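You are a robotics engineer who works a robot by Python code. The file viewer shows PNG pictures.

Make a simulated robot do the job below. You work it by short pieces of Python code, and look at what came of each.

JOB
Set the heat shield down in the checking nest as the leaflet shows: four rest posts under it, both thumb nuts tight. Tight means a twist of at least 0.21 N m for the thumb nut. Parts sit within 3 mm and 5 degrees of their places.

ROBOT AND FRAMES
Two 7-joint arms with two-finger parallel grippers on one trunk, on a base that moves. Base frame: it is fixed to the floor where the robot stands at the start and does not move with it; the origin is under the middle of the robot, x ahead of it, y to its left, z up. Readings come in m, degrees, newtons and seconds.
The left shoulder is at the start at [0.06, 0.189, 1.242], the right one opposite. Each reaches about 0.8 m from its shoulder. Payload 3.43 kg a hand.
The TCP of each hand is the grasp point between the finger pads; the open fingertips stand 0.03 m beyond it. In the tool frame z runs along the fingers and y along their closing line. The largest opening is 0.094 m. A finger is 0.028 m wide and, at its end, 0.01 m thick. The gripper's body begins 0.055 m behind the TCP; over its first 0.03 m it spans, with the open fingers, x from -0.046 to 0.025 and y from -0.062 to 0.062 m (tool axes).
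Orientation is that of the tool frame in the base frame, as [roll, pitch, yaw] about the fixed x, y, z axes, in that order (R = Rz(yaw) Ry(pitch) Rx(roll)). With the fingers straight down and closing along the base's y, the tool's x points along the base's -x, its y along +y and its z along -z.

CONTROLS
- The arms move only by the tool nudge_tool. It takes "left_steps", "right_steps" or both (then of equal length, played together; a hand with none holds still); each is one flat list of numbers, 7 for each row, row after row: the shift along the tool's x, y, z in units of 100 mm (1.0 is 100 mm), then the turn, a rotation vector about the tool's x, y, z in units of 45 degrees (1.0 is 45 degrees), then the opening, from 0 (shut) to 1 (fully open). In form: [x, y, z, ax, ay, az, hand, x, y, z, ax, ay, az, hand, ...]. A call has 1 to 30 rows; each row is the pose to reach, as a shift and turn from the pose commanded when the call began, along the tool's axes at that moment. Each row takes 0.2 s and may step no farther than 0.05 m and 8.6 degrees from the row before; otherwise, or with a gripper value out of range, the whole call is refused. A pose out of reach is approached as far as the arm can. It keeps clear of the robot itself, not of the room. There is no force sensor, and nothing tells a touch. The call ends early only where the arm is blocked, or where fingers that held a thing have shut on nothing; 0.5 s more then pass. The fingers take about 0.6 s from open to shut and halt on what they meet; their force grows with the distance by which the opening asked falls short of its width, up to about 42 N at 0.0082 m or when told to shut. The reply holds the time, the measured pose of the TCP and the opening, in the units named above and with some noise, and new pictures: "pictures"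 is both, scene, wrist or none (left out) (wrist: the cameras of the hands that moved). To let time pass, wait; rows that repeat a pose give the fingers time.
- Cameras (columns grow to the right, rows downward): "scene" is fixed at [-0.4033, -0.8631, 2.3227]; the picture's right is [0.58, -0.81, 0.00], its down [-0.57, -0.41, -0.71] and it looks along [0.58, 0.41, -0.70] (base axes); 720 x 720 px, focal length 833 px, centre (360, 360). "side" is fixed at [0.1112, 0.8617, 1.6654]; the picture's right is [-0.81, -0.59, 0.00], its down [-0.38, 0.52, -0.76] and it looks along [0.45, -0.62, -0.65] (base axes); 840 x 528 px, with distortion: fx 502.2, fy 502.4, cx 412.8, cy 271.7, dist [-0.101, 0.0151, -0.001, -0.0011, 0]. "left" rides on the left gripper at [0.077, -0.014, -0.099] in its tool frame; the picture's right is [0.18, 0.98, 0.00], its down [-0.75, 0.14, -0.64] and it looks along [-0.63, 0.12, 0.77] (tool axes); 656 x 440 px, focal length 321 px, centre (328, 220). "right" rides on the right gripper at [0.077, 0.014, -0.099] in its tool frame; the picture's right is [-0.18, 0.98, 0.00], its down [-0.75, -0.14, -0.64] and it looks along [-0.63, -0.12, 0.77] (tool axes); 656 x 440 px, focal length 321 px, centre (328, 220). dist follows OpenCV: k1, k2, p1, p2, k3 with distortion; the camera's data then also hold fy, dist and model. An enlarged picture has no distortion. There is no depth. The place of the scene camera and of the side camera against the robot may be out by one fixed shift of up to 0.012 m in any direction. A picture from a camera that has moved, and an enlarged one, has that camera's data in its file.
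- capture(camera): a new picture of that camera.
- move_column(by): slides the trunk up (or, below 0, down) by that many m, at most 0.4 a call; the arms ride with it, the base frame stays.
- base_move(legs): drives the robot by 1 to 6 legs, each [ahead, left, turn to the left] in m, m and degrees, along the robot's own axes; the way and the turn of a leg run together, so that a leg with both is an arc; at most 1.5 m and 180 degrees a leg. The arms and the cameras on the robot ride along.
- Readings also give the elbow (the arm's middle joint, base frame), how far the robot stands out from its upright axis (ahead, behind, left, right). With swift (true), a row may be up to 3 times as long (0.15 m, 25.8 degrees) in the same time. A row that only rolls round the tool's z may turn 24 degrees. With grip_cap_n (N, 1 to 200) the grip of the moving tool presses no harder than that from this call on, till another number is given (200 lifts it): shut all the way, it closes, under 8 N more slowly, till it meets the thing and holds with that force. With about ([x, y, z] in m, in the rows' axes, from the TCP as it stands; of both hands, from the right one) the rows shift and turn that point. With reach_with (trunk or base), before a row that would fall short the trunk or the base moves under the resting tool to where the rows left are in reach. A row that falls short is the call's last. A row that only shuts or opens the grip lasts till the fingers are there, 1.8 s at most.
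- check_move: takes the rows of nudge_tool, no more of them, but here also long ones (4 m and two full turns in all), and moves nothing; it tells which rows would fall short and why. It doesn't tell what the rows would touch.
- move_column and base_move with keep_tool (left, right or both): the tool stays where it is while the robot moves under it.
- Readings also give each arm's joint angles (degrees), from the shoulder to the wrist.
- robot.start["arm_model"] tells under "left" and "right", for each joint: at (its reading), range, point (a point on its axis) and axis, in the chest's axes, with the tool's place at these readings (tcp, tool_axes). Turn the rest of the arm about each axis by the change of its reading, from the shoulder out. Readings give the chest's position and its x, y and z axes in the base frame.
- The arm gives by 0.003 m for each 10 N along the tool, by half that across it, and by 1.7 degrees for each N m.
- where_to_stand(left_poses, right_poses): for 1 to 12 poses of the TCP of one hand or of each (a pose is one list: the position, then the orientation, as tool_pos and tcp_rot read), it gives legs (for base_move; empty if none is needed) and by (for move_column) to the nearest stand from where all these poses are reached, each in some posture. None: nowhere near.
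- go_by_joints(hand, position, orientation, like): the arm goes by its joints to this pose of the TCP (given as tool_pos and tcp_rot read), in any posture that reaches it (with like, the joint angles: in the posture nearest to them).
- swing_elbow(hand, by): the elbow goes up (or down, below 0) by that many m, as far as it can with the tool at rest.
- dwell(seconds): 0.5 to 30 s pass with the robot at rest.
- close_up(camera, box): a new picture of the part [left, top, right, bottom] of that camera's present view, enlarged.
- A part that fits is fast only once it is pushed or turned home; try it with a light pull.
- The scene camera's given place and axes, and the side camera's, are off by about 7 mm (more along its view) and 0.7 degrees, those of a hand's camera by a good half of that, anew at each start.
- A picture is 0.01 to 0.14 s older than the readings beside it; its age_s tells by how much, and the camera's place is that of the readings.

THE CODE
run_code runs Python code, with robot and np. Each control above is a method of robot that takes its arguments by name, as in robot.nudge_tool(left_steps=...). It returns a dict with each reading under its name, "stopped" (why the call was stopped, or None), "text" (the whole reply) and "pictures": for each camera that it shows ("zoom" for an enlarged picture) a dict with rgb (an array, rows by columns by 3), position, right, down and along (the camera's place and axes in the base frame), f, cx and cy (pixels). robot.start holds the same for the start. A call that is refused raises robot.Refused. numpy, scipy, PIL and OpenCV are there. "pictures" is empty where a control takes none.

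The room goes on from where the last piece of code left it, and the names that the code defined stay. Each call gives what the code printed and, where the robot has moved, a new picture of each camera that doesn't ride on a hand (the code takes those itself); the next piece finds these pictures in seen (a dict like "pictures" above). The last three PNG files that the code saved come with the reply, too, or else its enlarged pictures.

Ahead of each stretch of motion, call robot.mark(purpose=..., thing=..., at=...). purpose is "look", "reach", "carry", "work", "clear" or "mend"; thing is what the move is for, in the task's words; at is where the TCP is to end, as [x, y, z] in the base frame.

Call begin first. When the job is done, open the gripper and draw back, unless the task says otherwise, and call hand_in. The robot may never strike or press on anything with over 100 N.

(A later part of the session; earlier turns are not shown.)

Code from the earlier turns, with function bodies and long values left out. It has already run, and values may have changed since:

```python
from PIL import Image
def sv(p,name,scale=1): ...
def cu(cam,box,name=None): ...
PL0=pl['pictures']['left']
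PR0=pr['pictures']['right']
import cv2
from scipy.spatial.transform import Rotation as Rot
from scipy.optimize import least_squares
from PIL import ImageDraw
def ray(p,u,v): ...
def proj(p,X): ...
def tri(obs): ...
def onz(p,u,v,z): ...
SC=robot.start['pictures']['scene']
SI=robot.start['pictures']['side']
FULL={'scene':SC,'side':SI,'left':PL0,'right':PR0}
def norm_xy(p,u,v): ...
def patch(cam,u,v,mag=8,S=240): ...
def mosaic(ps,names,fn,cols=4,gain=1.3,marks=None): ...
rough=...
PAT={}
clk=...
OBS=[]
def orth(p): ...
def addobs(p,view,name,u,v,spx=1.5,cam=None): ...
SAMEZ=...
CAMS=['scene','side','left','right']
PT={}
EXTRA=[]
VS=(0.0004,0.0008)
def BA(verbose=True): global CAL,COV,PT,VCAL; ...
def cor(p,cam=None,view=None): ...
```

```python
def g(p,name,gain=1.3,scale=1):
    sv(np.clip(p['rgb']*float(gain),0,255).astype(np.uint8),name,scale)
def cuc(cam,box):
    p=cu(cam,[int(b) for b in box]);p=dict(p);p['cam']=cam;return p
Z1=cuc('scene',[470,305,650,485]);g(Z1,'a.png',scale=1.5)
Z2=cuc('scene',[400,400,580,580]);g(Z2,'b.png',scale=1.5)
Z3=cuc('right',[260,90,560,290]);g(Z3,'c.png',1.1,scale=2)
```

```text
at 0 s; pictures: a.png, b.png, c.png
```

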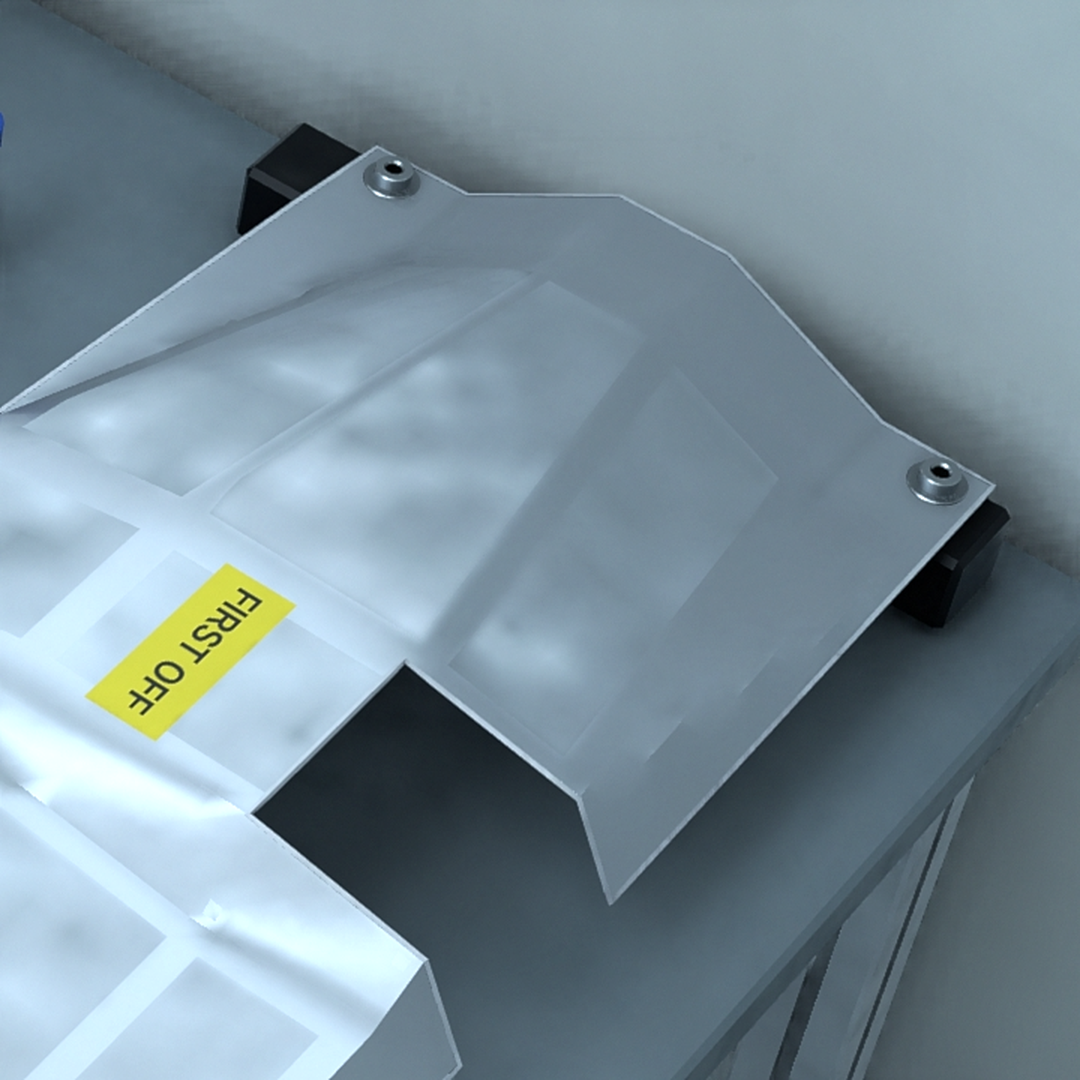

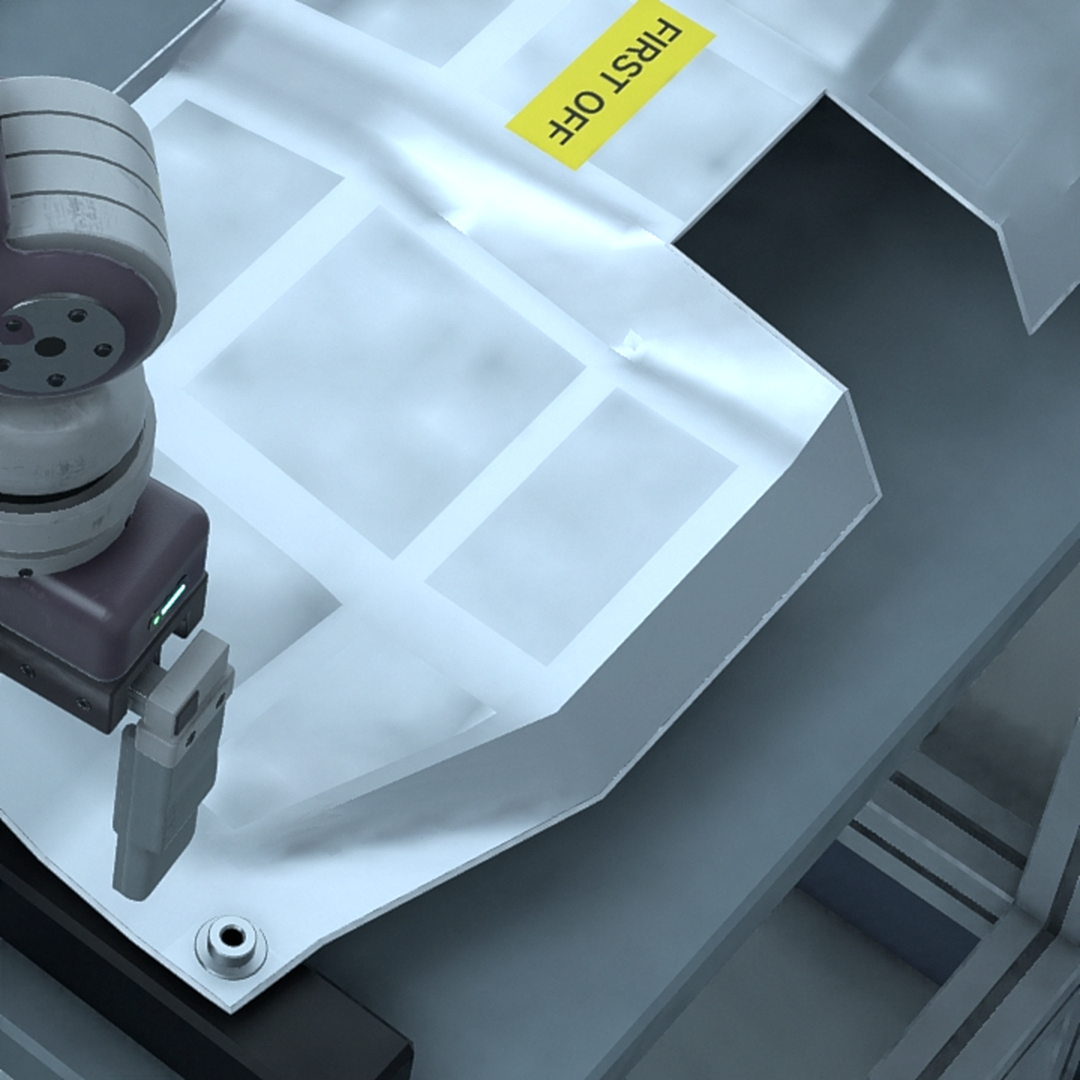

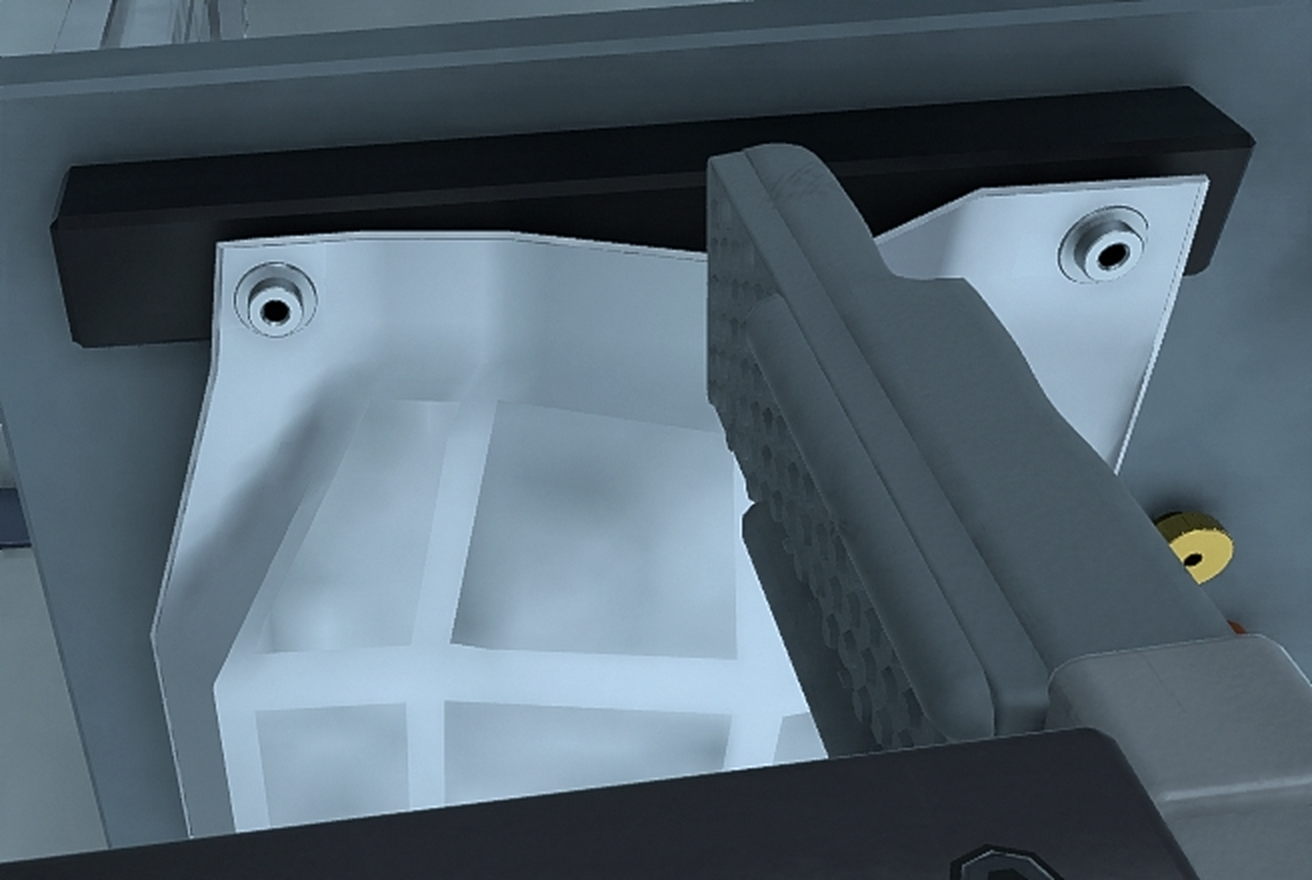

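```python
Z4=cuc('side',[370,110,520,205]);g(Z4,'a.png',scale=1.5)
Z5=cuc('side',[480,155,630,250]);g(Z5,'b.png',scale=1.5)
Z6=cuc('left',[0,20,130,345]);g(Z6,'c.png',1.2,scale=2)
```

```text
at 0 s; pictures: a.png, b.png, c.png
```

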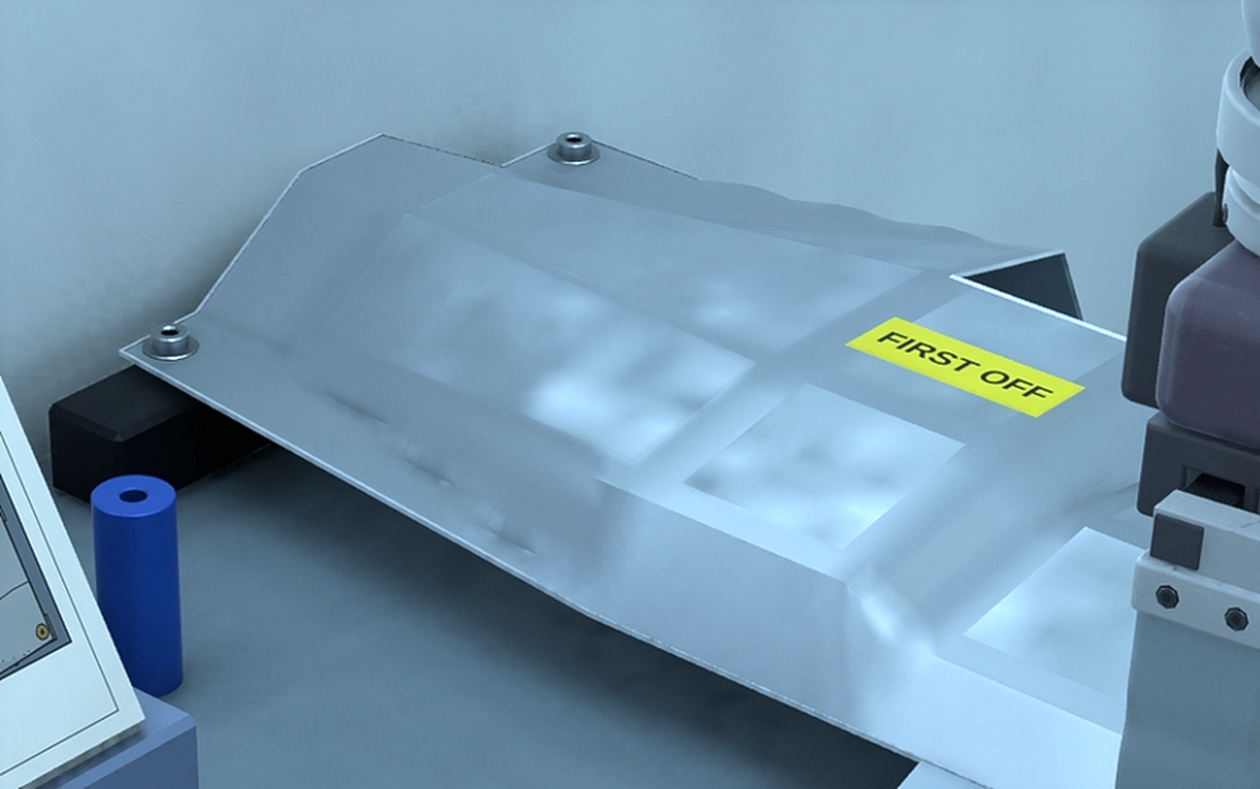

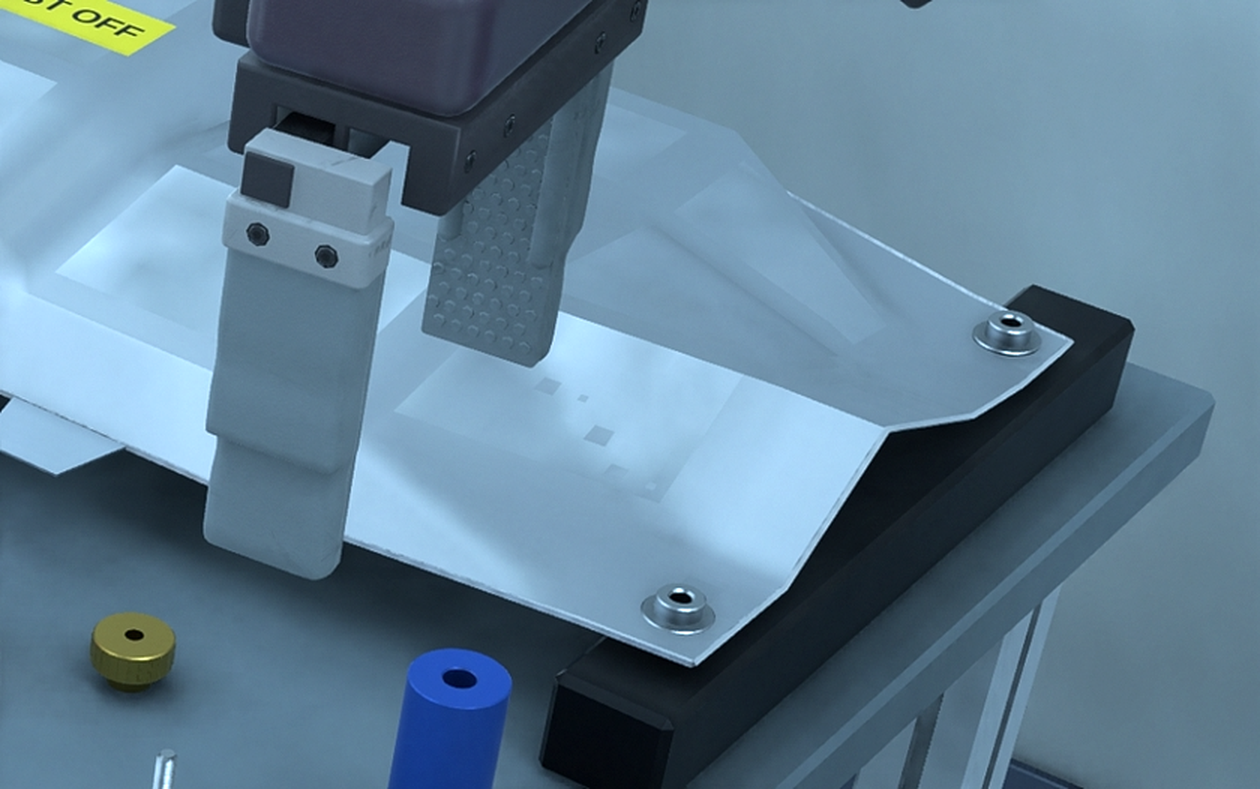

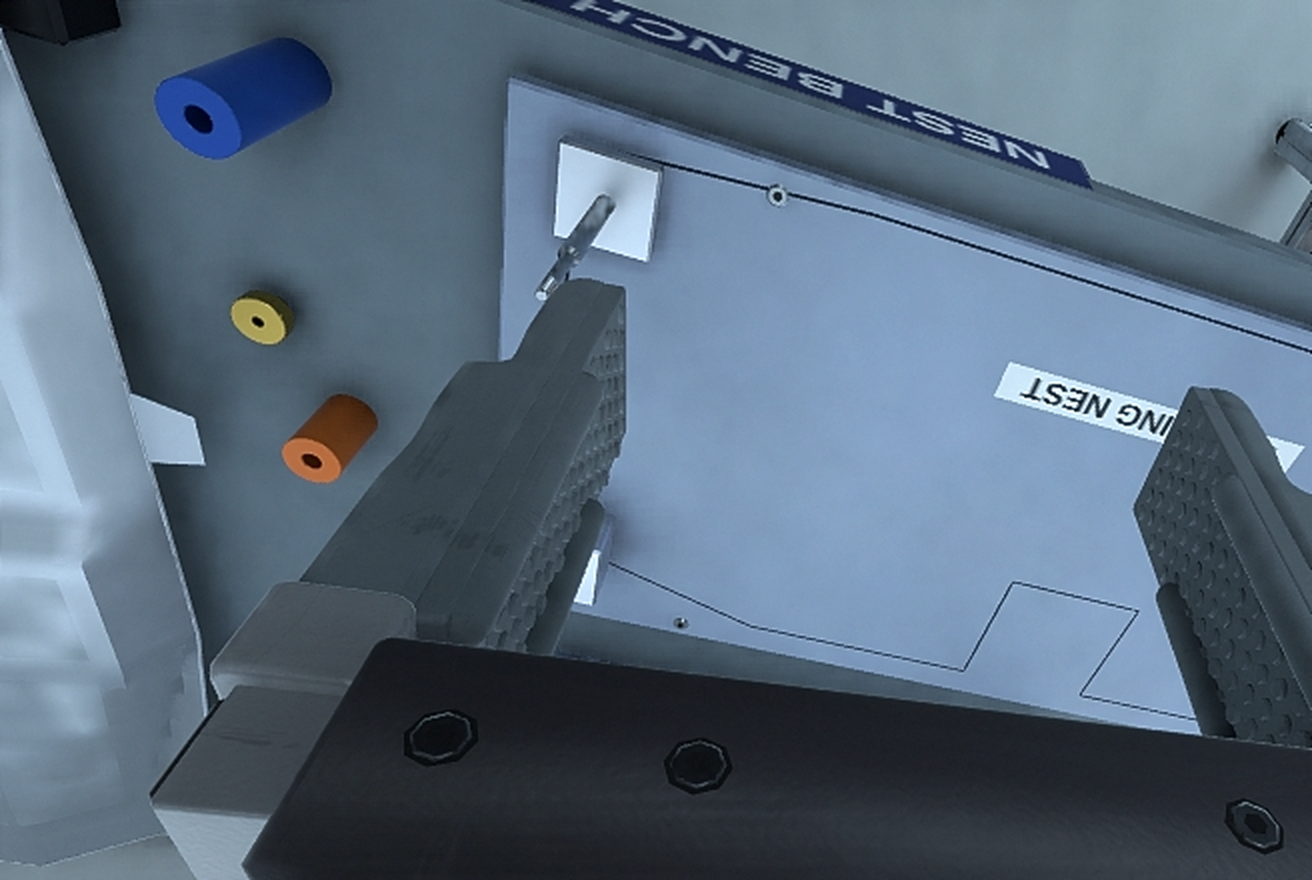

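```python
z1,z2,z3,z4,z5,z6=[cor(z) for z in (Z1,Z2,Z3,Z4,Z5,Z6)]
# shield frame: origin under bNL on table, u along length, v to the left
eU=PT['nt2']-PT['nt1'];eU[2]=0;eU/=np.linalg.norm(eU);eV=np.array([-eU[1],eU[0],0]);print('table yaw',np.degrees(np.arctan2(eU[1],eU[0])))
def T(X): d=np.array(X)-PT['bNL'];return np.array([d@eU,d@eV,X[2]])
def show(n,*o):
    X,e=tri(o);print(n,X,T(X),[float(a) for a in e]);return X
k=1/1.5
SH={}
for n,a,b in [('FLc',(378,147),(119,352)),('F1',(468,193),(194,313)),('F2',(620,195),(301,171)),('F3',(728,253),(383,134)),('F4',(883,420),(497,168)),('no1',(406,661),(951,276)),('no2',(580,796),(1062,251)),('no3',(612,903),(1090,340)),('y1',(227,563),(846,345)),('y2',(296,605),(895,317)),('y3',(156,741),(1085,388)),('y4',(86,697),(1036,417))]:
    SH[n]=show(n,(z1,a[0]*k,a[1]*k),(z4,b[0]*k,b[1]*k))
for n,a,b in [('NRc',(218,243),(1073,342)),('NLc',(1207,177),(696,665)),('n1',(978,190),(789,586)),('n3',(512,233),(974,417)),('n4',(360,233),(1030,381))]:
    SH[n]=show(n,(z3,a[0]/2,a[1]/2),(z5,b[0]*k,b[1]*k))
for n,a,b in [('r1',(152,637),(602,797)),('r2',(215,686),(556,712)),('r0',(212,374),(323,944))]:
    SH[n]=show(n,(z3,a[0]/2,a[1]/2),(z2,b[0]*k,b[1]*k))
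# peak on near end
o,d=ray(z5,888*k,431*k);s=((SH['n1']-o)@eU)/(d@eU);print('n2',o+s*d,T(o+s*d))
show('rail top near-left',(z3,1245/2,143/2),(z5,672*k,722*k))
show('rail top near-right',(z3,60/2,228/2),(z5,1130*k,320*k))
show('rail bot far-left',(z6,62/2,45/2),(z5,556*k,682*k))
for n in ('bNL','bNR','bFL','bFR','tab1','tab2','B1','B2','O1','O2','N1','N2','NRtip','FRtip','NLtip','FLtip'): print(n,T(PT[n]))
# sizes
def size(cam,n,px): 
    p=cor(PAT[cam][n]);return 1000*px*((PT[n]-p['position'])@p['along'])/p['f']
print('boss',size('right','bNR',100),'flange',size('right','bNR',152),'hole',size('right','bNR',44),'chamfer',size('right','bNR',56))
print('post',size('scene','B1',118),'hole',size('scene','B1',38),'nut',size('scene','N2',96),size('scene','N2',22),'pin',size('scene','FRtip',20),size('scene','FRtip',33))
sc=cor(SC,'scene');si=cor(SI,'side')
for n,uv in [('table FR',(655,403)),('table NR',(463,619)),('table NL',(53,298)),('table FL',(258,186)),('leafbase NR',(386,353)),('leafbase FR',(437,312)),('leafbase NL',(268,279))]: X=onz(sc,*uv,0.851);print(n,X,T(X))
show('leaf TR',(sc,429.5,206),(si,341,90.5));show('leaf TL',(sc,301.5,143),(si,192,143));show('leaf BL',(sc,266,251),(si,256,270))
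```

```text
table yaw -6.745976948452111
FLc [ 1.1113 -0.3333  0.8979] [0.6811 0.0036 0.8979] [0.1, 0.1]
F1 [ 1.1062 -0.3773  0.8994] [ 0.6813 -0.0408  0.8994] [0.2, 0.2]
F2 [ 1.0975 -0.4421  0.9409] [ 0.6802 -0.1061  0.9409] [0.2, 0.2]
F3 [ 1.091  -0.492   0.9413] [ 0.6796 -0.1565  0.9413] [0.5, 0.5]
F4 [ 1.0851 -0.5709  0.8986] [ 0.683  -0.2355  0.8986] [0.2, 0.2]
no1 [ 0.8113 -0.4899  0.9521] [ 0.4016 -0.1872  0.9521] [0.4, 0.4]
no2 [ 0.8023 -0.5666  0.9366] [ 0.4017 -0.2644  0.9366] [0.6, 0.6]
no3 [ 0.7981 -0.5889  0.8918] [ 0.4001 -0.2871  0.8918] [3.4, 3.4]
y1 [ 0.8145 -0.4138  0.9527] [ 0.3959 -0.1113  0.9527] [0.2, 0.2]
y2 [ 0.8108 -0.4447  0.953 ] [ 0.3958 -0.1423  0.953 ] [0.1, 0.1]
y3 [ 0.7224 -0.4348  0.9527] [ 0.3069 -0.1429  0.9527] [0.2, 0.2]
y4 [ 0.7262 -0.4038  0.9525] [ 0.307  -0.1117  0.9525] [0.1, 0.1]
NRc [ 0.3874 -0.5012  0.8981] [-0.018  -0.2482  0.8981] [0.0, 0.0]
NLc [ 0.4182 -0.2325  0.8992] [-0.0189  0.0222  0.8992] [0.3, 0.3]
n1 [ 0.411  -0.2932  0.8988] [-0.0191 -0.0389  0.8988] [0.0, 0.0]
n3 [ 0.3962 -0.4203  0.9048] [-0.0188 -0.1669  0.9048] [0.2, 0.2]
n4 [ 0.3901 -0.4614  0.901 ] [-0.02   -0.2084  0.901 ] [0.4, 0.4]
r1 [ 0.5325 -0.5581  0.8952] [ 0.1327 -0.2877  0.8952] [0.1, 0.1]
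r2 [ 0.5359 -0.535   0.9208] [ 0.1334 -0.2644  0.9208] [0.0, 0.0]
r0 [ 0.4272 -0.5122  0.8994] [ 0.0228 -0.2545  0.8994] [0.9, 0.9]
n2 [ 0.4049 -0.3448  0.9347] [-0.0191 -0.0909  0.9347]
rail top near-left [ 0.4172 -0.2167  0.8863] [-0.0219  0.0378  0.8863] [0.2, 0.2]
rail top near-right [ 0.3792 -0.546   0.8883] [-0.0209 -0.2937  0.8883] [0.0, 0.0]
rail bot far-left [ 0.4601 -0.2259  0.8787] [0.0218 0.0337 0.8787] [0.1, 0.1]
bNL [0.     0.     0.9061]
bNR [ 0.0007 -0.2333  0.9062]
bFL [ 0.6673 -0.0122  0.9061]
bFR [ 0.6667 -0.2689  0.9062]
tab1 [0.2378 0.0649 0.8959]
tab2 [0.205  0.0641 0.8947]
B1 [0.0155 0.1161 0.9275]
B2 [0.549  0.1242 0.9275]
O1 [0.2148 0.1259 0.8975]
O2 [0.5622 0.1954 0.8975]
N1 [0.1493 0.0905 0.867 ]
N2 [0.3166 0.1453 0.867 ]
NRtip [0.024  0.2698 0.9794]
FRtip [0.2571 0.2701 0.9615]
NLtip [0.0363 0.9372 0.9794]
FLtip [0.2925 0.9366 0.9615]
boss 15.546919437403425 flange 23.631317544853207 hole 6.8406445524575075 chamfer 8.70627488494592
post 31.653816906808935 hole 10.19360205473508 nut 28.851346538552846 6.611766915085028 pin 5.893916385508129 9.724962036088414
table FR [ 1.1005 -0.6722  0.851 ] [ 0.7102 -0.3343  0.851 ]
table NR [ 0.3485 -0.5844  0.851 ] [-0.0469 -0.3354  0.851 ]
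table NL [0.5094 0.7934 0.851 ] [-0.049   1.0517  0.851 ]
table FL [1.2495 0.7008 0.851 ] [0.6969 1.0468 0.851 ]
leafbase NR [ 0.8631 -0.0545  0.851 ] [0.4019 0.2513 0.851 ]
leafbase FR [ 1.0721 -0.0764  0.851 ] [0.6121 0.2541 0.851 ]
leafbase NL [0.913  0.3765 0.851 ] [0.4008 0.6851 0.851 ]
leaf TR [ 1.0145 -0.0606  1.2112] [0.553  0.263  1.2112] [1.8, 1.8]
leaf TL [1.0597 0.3544 1.2145] [0.5492 0.6805 1.2145] [1.4, 1.4]
leaf BL [0.9112 0.3729 0.9507] [0.3995 0.6813 0.9507] [0.1, 0.1]
at 0 s; pictures: none, as the robot has not moved
```

```python
Z7=cuc('scene',[0,400,320,720]);g(Z7,'a.png',1.8,scale=1.5)
Z8=cuc('side',[480,250,840,528]);g(Z8,'b.png',1.8,scale=1.5)
Z9=cuc('scene',[0,230,300,530]);g(Z9,'c.png',1.5,scale=1.5)
```

```text
at 0 s; pictures: a.png, b.png, c.png
```

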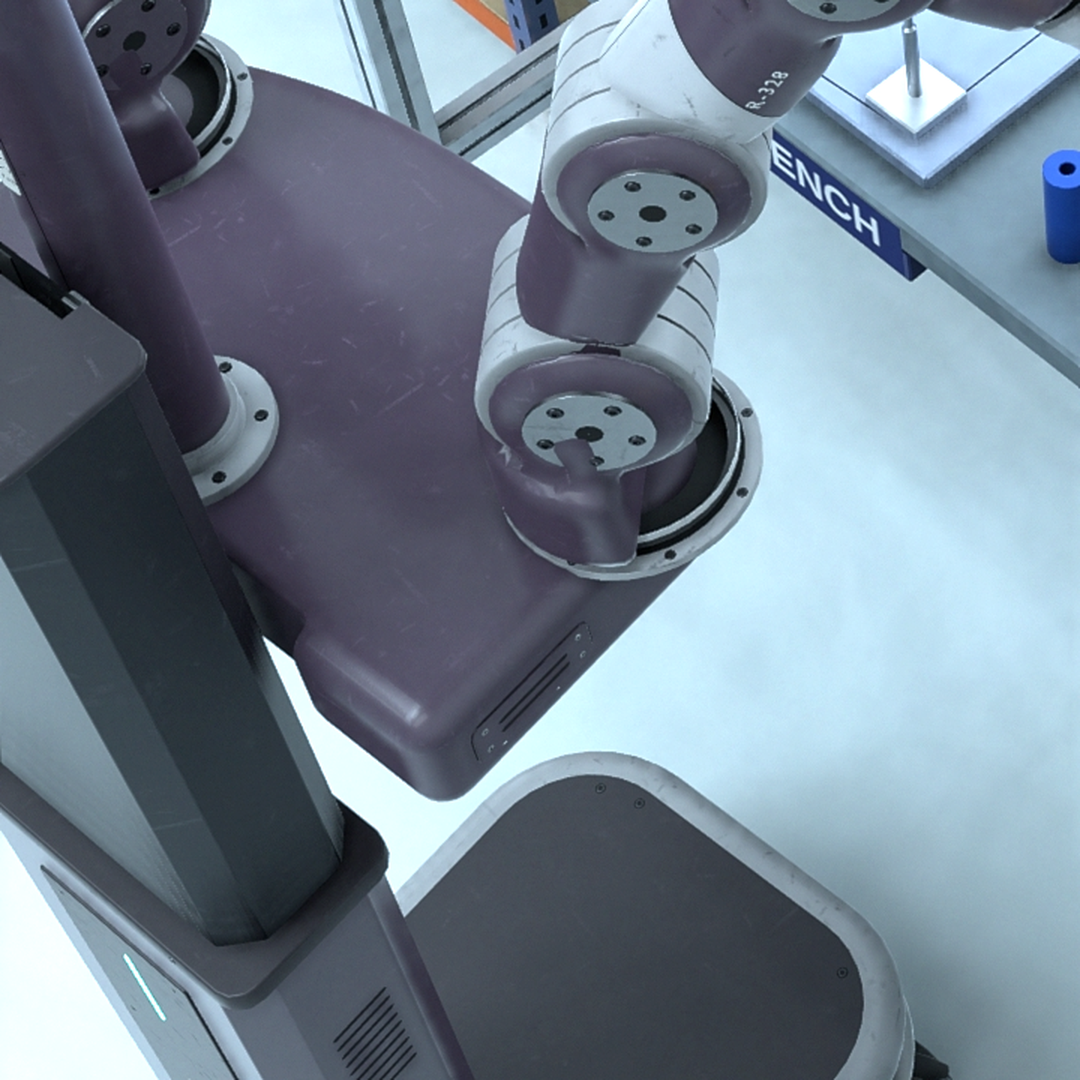

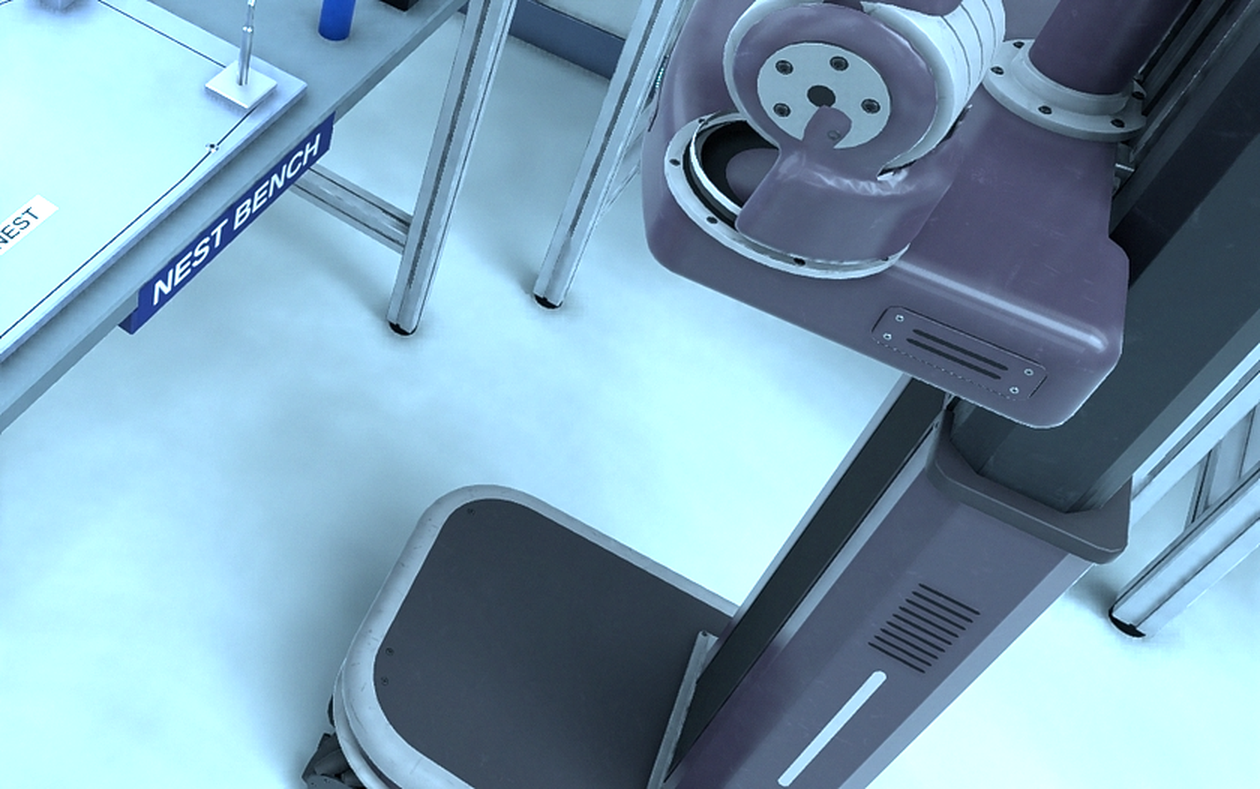

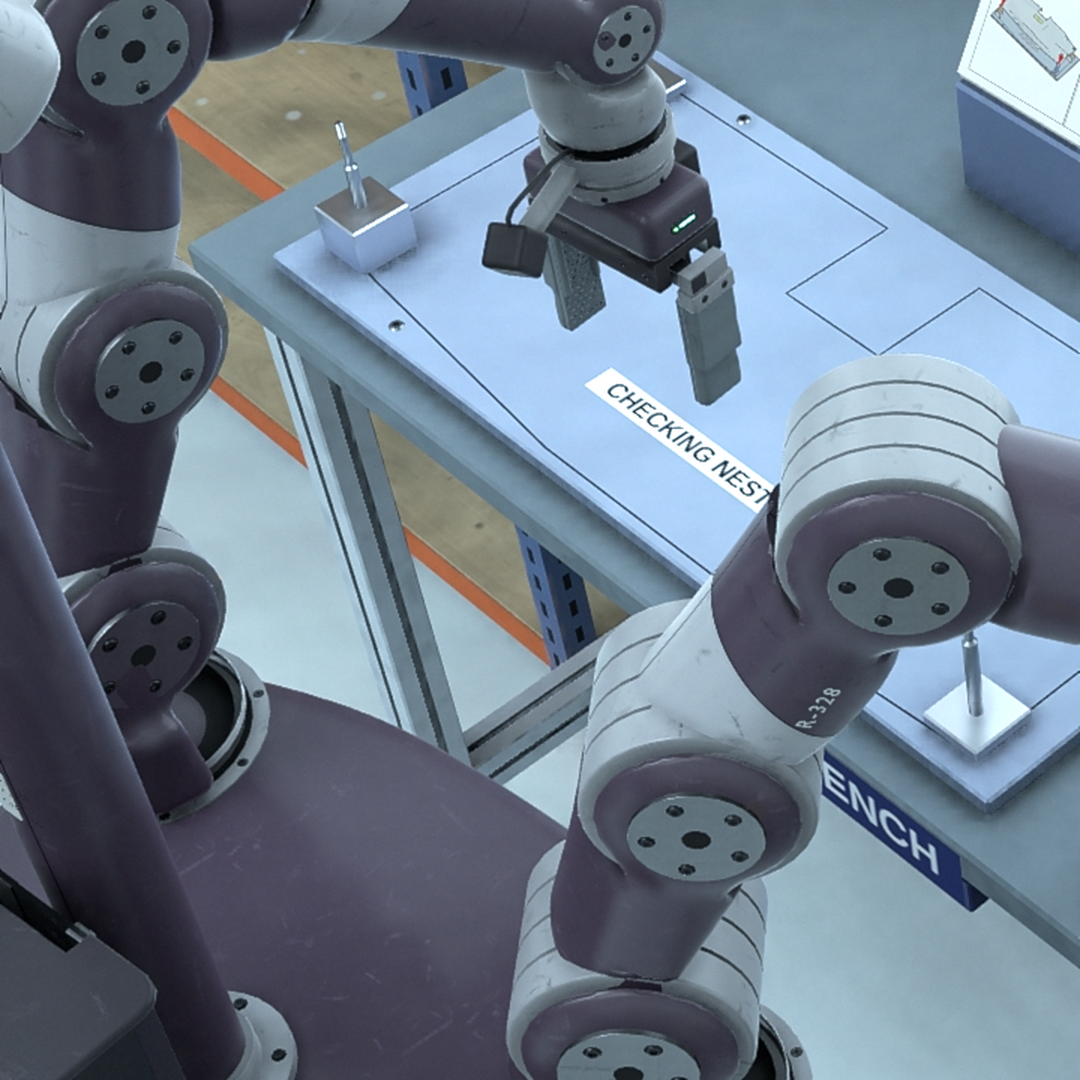

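```python
z7,z8=cor(Z7),cor(Z8)
m8=dict(z8)
for kk in('position','right','down','along'): m8[kk]=z8[kk]*np.array([1,-1,1])
for n,a,b in [('vent screw',(485,732),(1028,371)),('vent screw2',(492,748),(1014,390)),('vent3',(580,637),(899,317)),('chest rear bottom corner',(440,800),(1045,428)),('collar rear corner',(245,1000),(1110,558)),('collar front corner',(385,855),(930,470))]:
    print(n,tri([(z7,a[0]*k,a[1]*k),(m8,b[0]*k,b[1]*k)]))
print('base screw',tri([(z7,842*k,972*k),(z8,470*k,511*k)]),tri([(z7,600*k,788*k),(z8,384*k,681*k)]))
zb=tri([(z7,842*k,972*k),(z8,470*k,511*k)])[0][2]
for uv in [(480,486),(430,510),(350,640),(335,700),(380,780),(600,545),(700,632),(738,612),(650,785),(670,785),(305,775)]: print(uv,onz(z8,uv[0]*k,uv[1]*k,zb))
for uv in [(402,328),(548,300),(1128,625)]: X=onz(z8,uv[0]*k,uv[1]*k,0.005);print('foot',X,T(X))
for uv in [(260,68),(400,122),(520,198)]: print('chest front',onz(z7,uv[0]*k,uv[1]*k,1.13))
pr=cor(PR0,'right');show('other table corner',(pr,203/1.5,106/1.5),(si,657,194))
zt=0.929
print(robot.where_to_stand(left_poses=[[*PT['bFL'][:2],zt,180,0,180]],right_poses=[[*PT['bNR'][:2],zt,180,0,180]])['text'])
print(robot.where_to_stand(left_poses=[[*PT['NLtip'][:2],zt+.06,180,0,180]],right_poses=[[*PT['FRtip'][:2],zt+.06,180,0,180]])['text'])
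print(robot.where_to_stand(right_poses=[[*PT['O2'][:2],.89,180,0,180]])['text'])
```

```text
vent screw (array([-0.073 , -0.2186,  1.1007]), [np.float64(0.4), np.float64(0.4)])
vent screw2 (array([-0.073 , -0.2194,  1.0854]), [np.float64(0.1), np.float64(0.1)])
vent3 (array([-0.0115, -0.2202,  1.1023]), [np.float64(0.5), np.float64(0.5)])
chest rear bottom corner (array([-0.0988, -0.2034,  1.0547]), [np.float64(0.6), np.float64(0.6)])
collar rear corner (array([-0.1948, -0.1204,  0.8965]), [np.float64(0.9), np.float64(0.9)])
collar front corner (array([-0.0958, -0.1141,  0.8907]), [np.float64(2.4), np.float64(2.4)])
base screw (array([ 0.1786, -0.1249,  0.2463]), [np.float64(0.6), np.float64(0.6)]) (array([0.1786, 0.1263, 0.2466]), [np.float64(0.4), np.float64(0.4)])
(480, 486) [ 0.1819 -0.1649  0.2463]
(430, 510) [ 0.219  -0.098   0.2463]
(350, 640) [0.2287 0.1059 0.2463]
(335, 700) [0.2135 0.1758 0.2463]
(380, 780) [0.1405 0.2224 0.2463]
(600, 545) [ 0.0378 -0.1724  0.2463]
(700, 632) [-0.0857 -0.1321  0.2463]
(738, 612) [-0.1145 -0.1814  0.2463]
(650, 785) [-0.0861  0.0645  0.2463]
(670, 785) [-0.1027  0.0525  0.2463]
(305, 775) [0.2053 0.2634 0.2463]
foot [ 0.4015 -0.5411  0.005 ] [ 0.0007 -0.2862  0.005 ]
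foot [ 0.2299 -0.7351  0.005 ] [-0.147 -0.499  0.005]
foot [-0.5711 -0.6392  0.005 ] [-0.9537 -0.4979  0.005 ]
chest front [0.1293 0.162  1.13  ]
chest front [0.148  0.0692 1.13  ]
chest front [ 0.149  -0.0226  1.13  ]
other table corner [ 0.2789 -0.6904  0.8514] [-0.1035 -0.4488  0.8514] [1.8, 1.8]
legs: None
by: None
legs: [[0.225, 0.15, 0.0]]
by: 0.0
legs: [[0.45, 0.075, 0.0], [0.0, 0.0, 15.0]]
by: 0.0
at 0 s; pictures: scene, side
```

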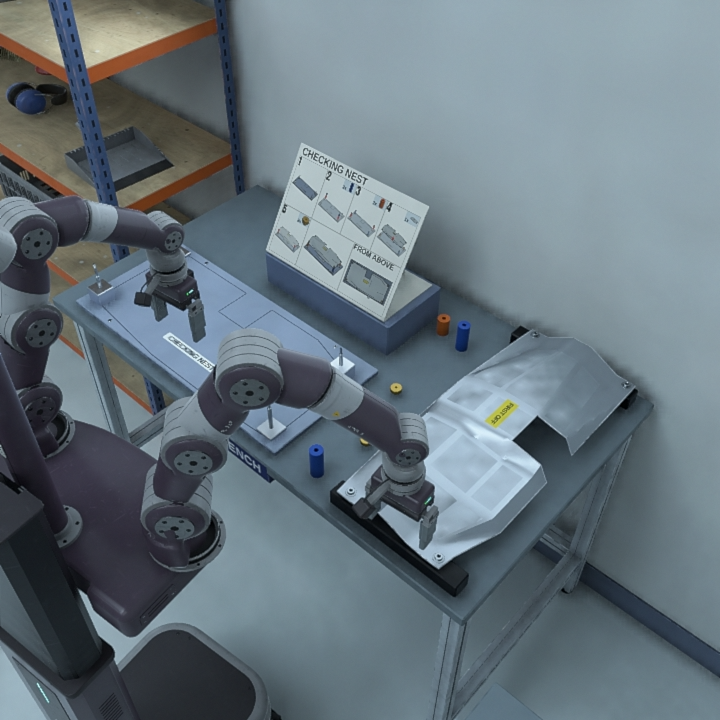

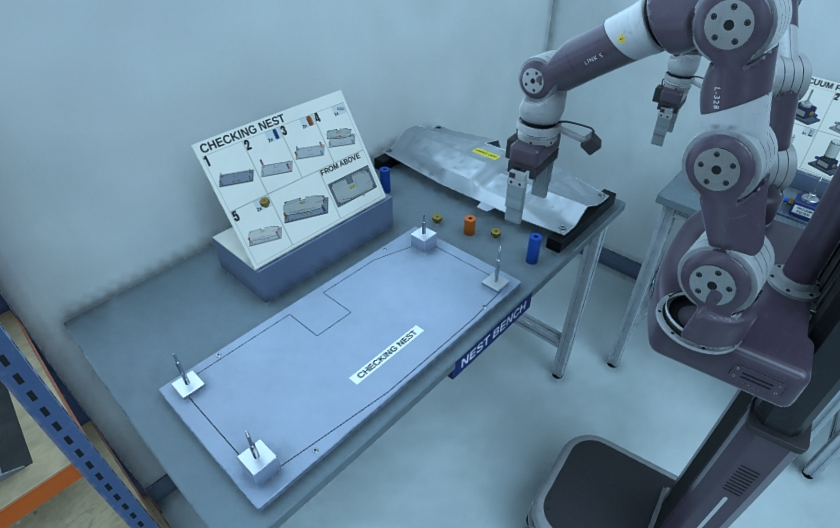

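```python
Za=cuc('side',[460,140,600,228]);g(Za,'a.png',1.4,scale=1.5)
Zb=cuc('scene',[115,230,235,350]);g(Zb,'b.png',1.6,scale=1.5)
ps=[patch('side',563,228,24,400),patch('side',602,195,24,400),patch('scene',439,557,24,400),patch('right',514,147,12,400),patch('side',660,138,16,400),patch('scene',426,538,14,400)]
mosaic(ps,list('abcdef'),'c.png',3)
```

```text
at 0 s; pictures: a.png, b.png, c.png
```

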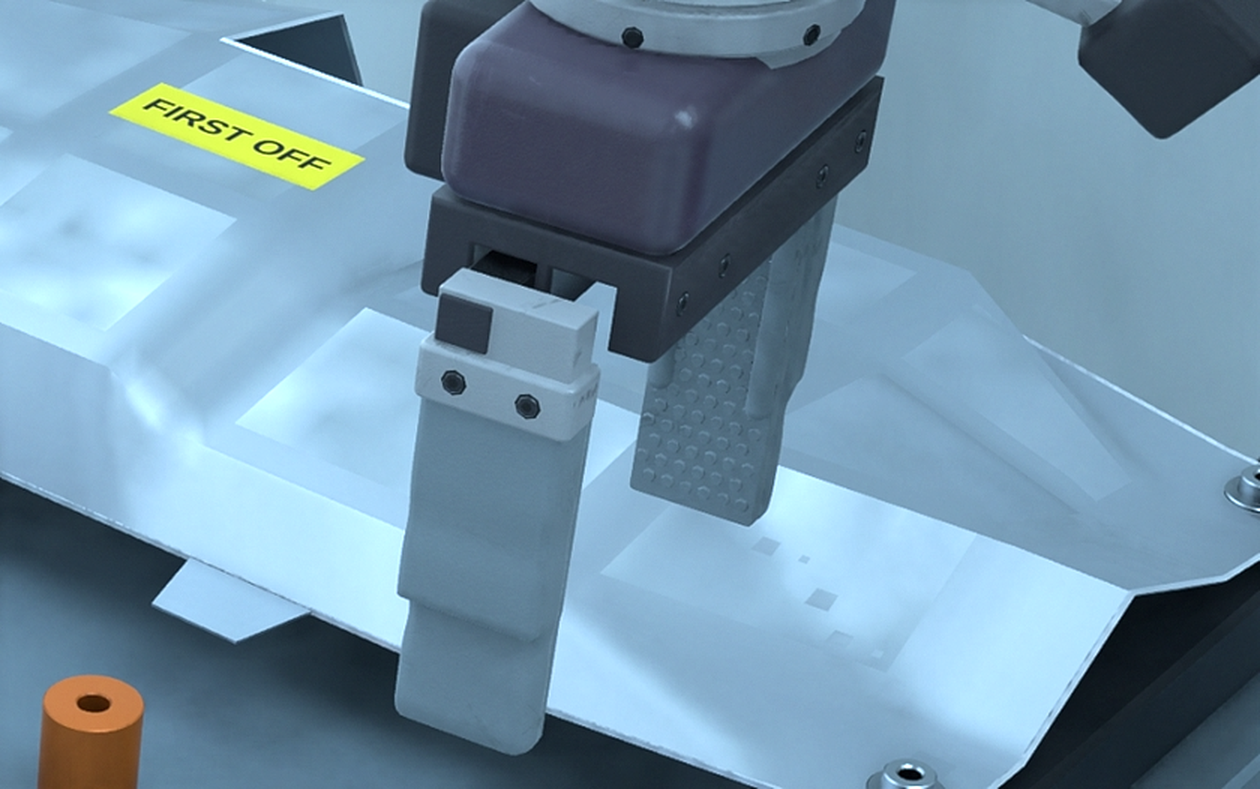

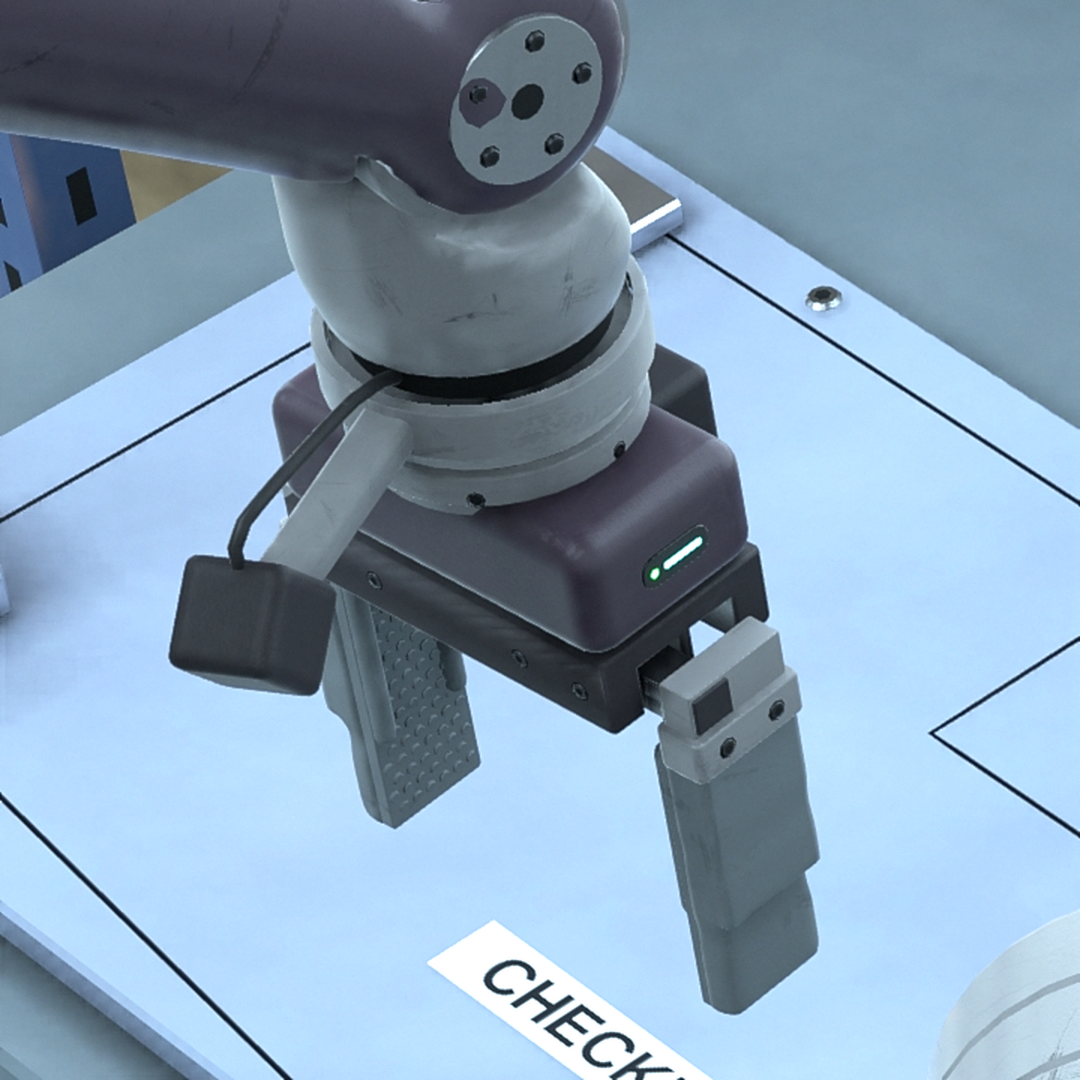

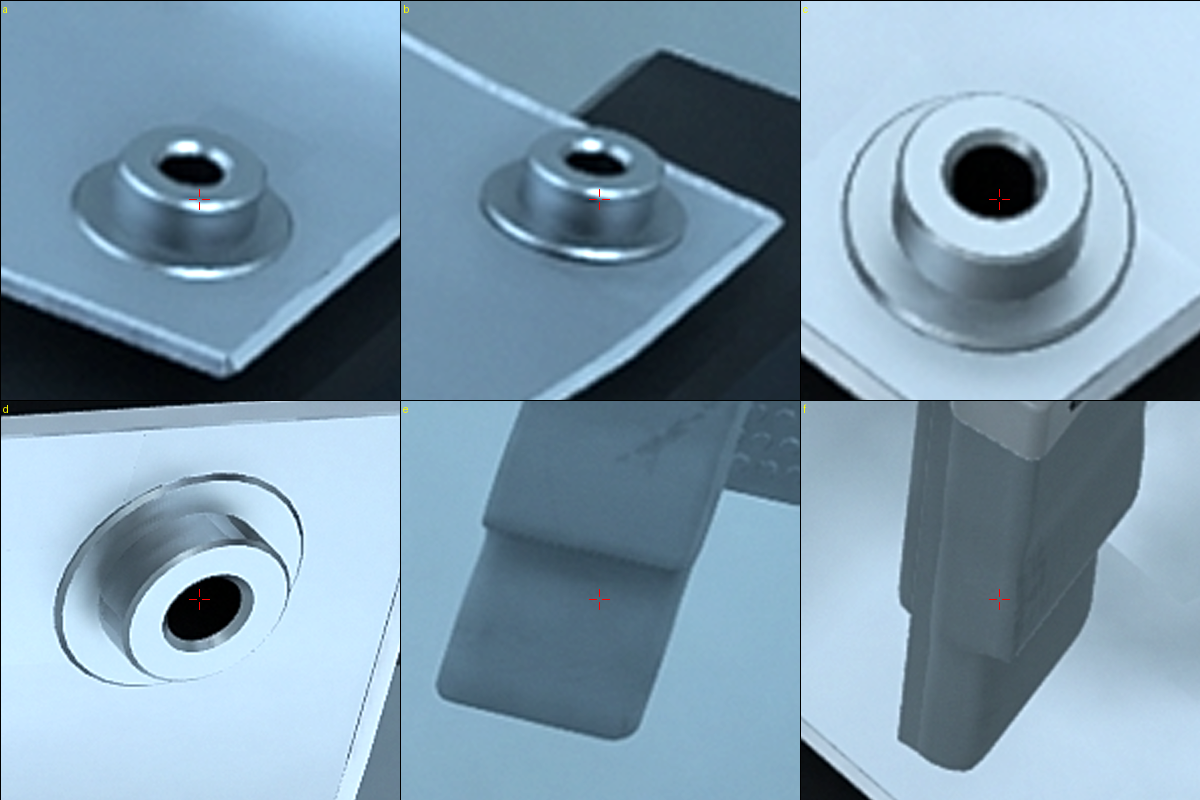

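```python
def eul(r): return Rot.from_euler('xyz',r,degrees=True).as_matrix()
def down(yaw): return eul([180,0,180+yaw])
MP={'left':np.array([0.077,-0.0143,-0.099]),'right':np.array([0.077,0.0143,-0.099])}
def mk(s):
    r=np.array([0.18335*s,0.983,0]);r/=np.linalg.norm(r);a=np.array([-0.6305,0.11755*s,0.7672]);a-=r*(a@r);a/=np.linalg.norm(a);return np.array([r,np.cross(a,r),a]).T
MR={'left':mk(1),'right':mk(-1)}
def toolpose(p,h):
    R=orth(p)@MR[h].T;return np.array(p['position'])-R@MP[h],R
for h,p in(('left',PL0),('right',PR0)):
    t,R=toolpose(p,h);print(h,t,Rot.from_matrix(R).as_euler('xyz',degrees=True))
GP={};ps=[];ns=[]
for cam,h,cs in [('left','left',[(1,1),(-1,1),(1,-1),(-1,-1)]),('right','right',[(1,1),(-1,1),(1,-1),(-1,-1)]),('side','left',[(1,-1),(-1,-1)]),('scene','left',[(1,1),(-1,1)]),('side','right',[(1,-1)]),('scene','right',[(1,-1),(-1,1)])]:
    t,R=toolpose(FULL[h],h)
    for sx,sy in cs:
        X=t+R@np.array([0.014*sx,0.047*sy,0.03]);uv=proj(cor(FULL[cam],cam),X)
        p=patch(cam,*uv,mag=6 if cam==h else 10);ps.append(p);ns.append(f'{cam} {h} {sx} {sy}');GP[(cam,h,sx,sy)]=p
mosaic(ps,ns,'a.png',5,1.5)
```

```text
left [0.3896 0.1367 1.218 ] [ 179.944     0.0631 -179.9875]
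right [ 0.2875 -0.4662  1.1609] [ 179.934    -0.0582 -179.9884]
at 0 s; pictures: a.png
```

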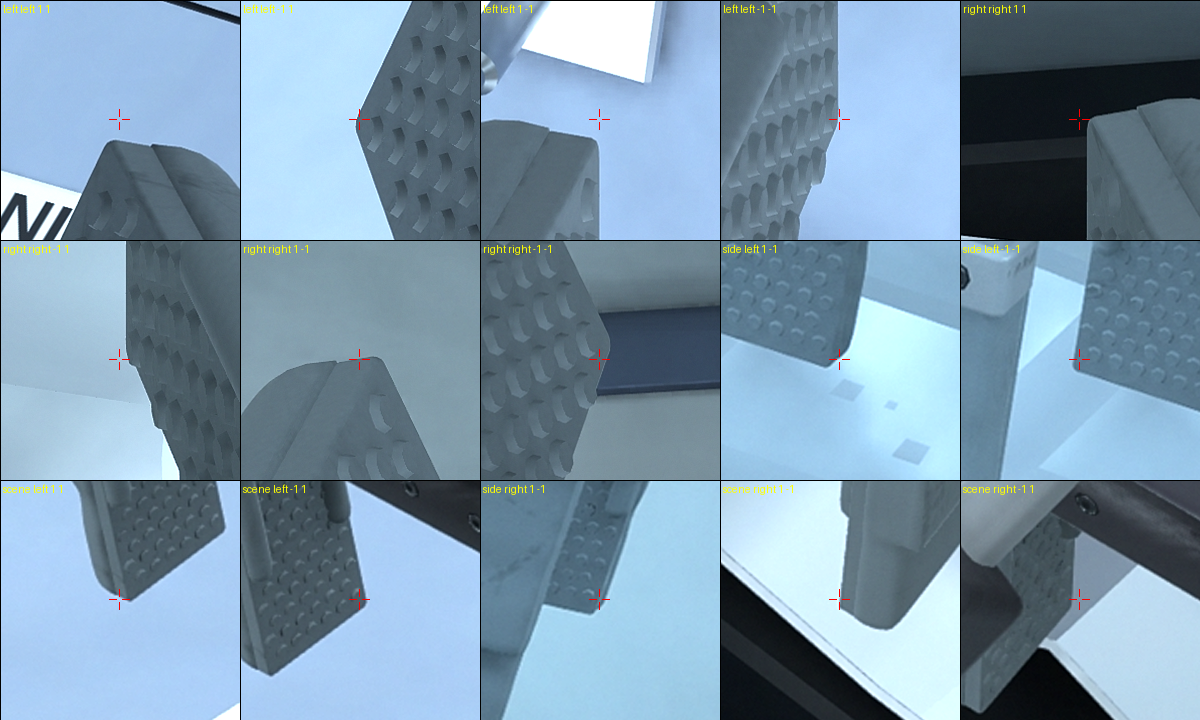

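```python
SP={}
for h,l in(('left',[(243,438),(386,453),(695,487),(808,499)]),('right',[(168,503),(283,490),(593,455),(736,439)])):
    for i,(u,v) in enumerate(l): SP[(h,i)]=patch(h,u/1.5,v/1.5,6)
mosaic(list(SP.values()),[str(k_) for k_ in SP],'a.png',4,3.0)
```

```text
at 0 s; pictures: a.png
```

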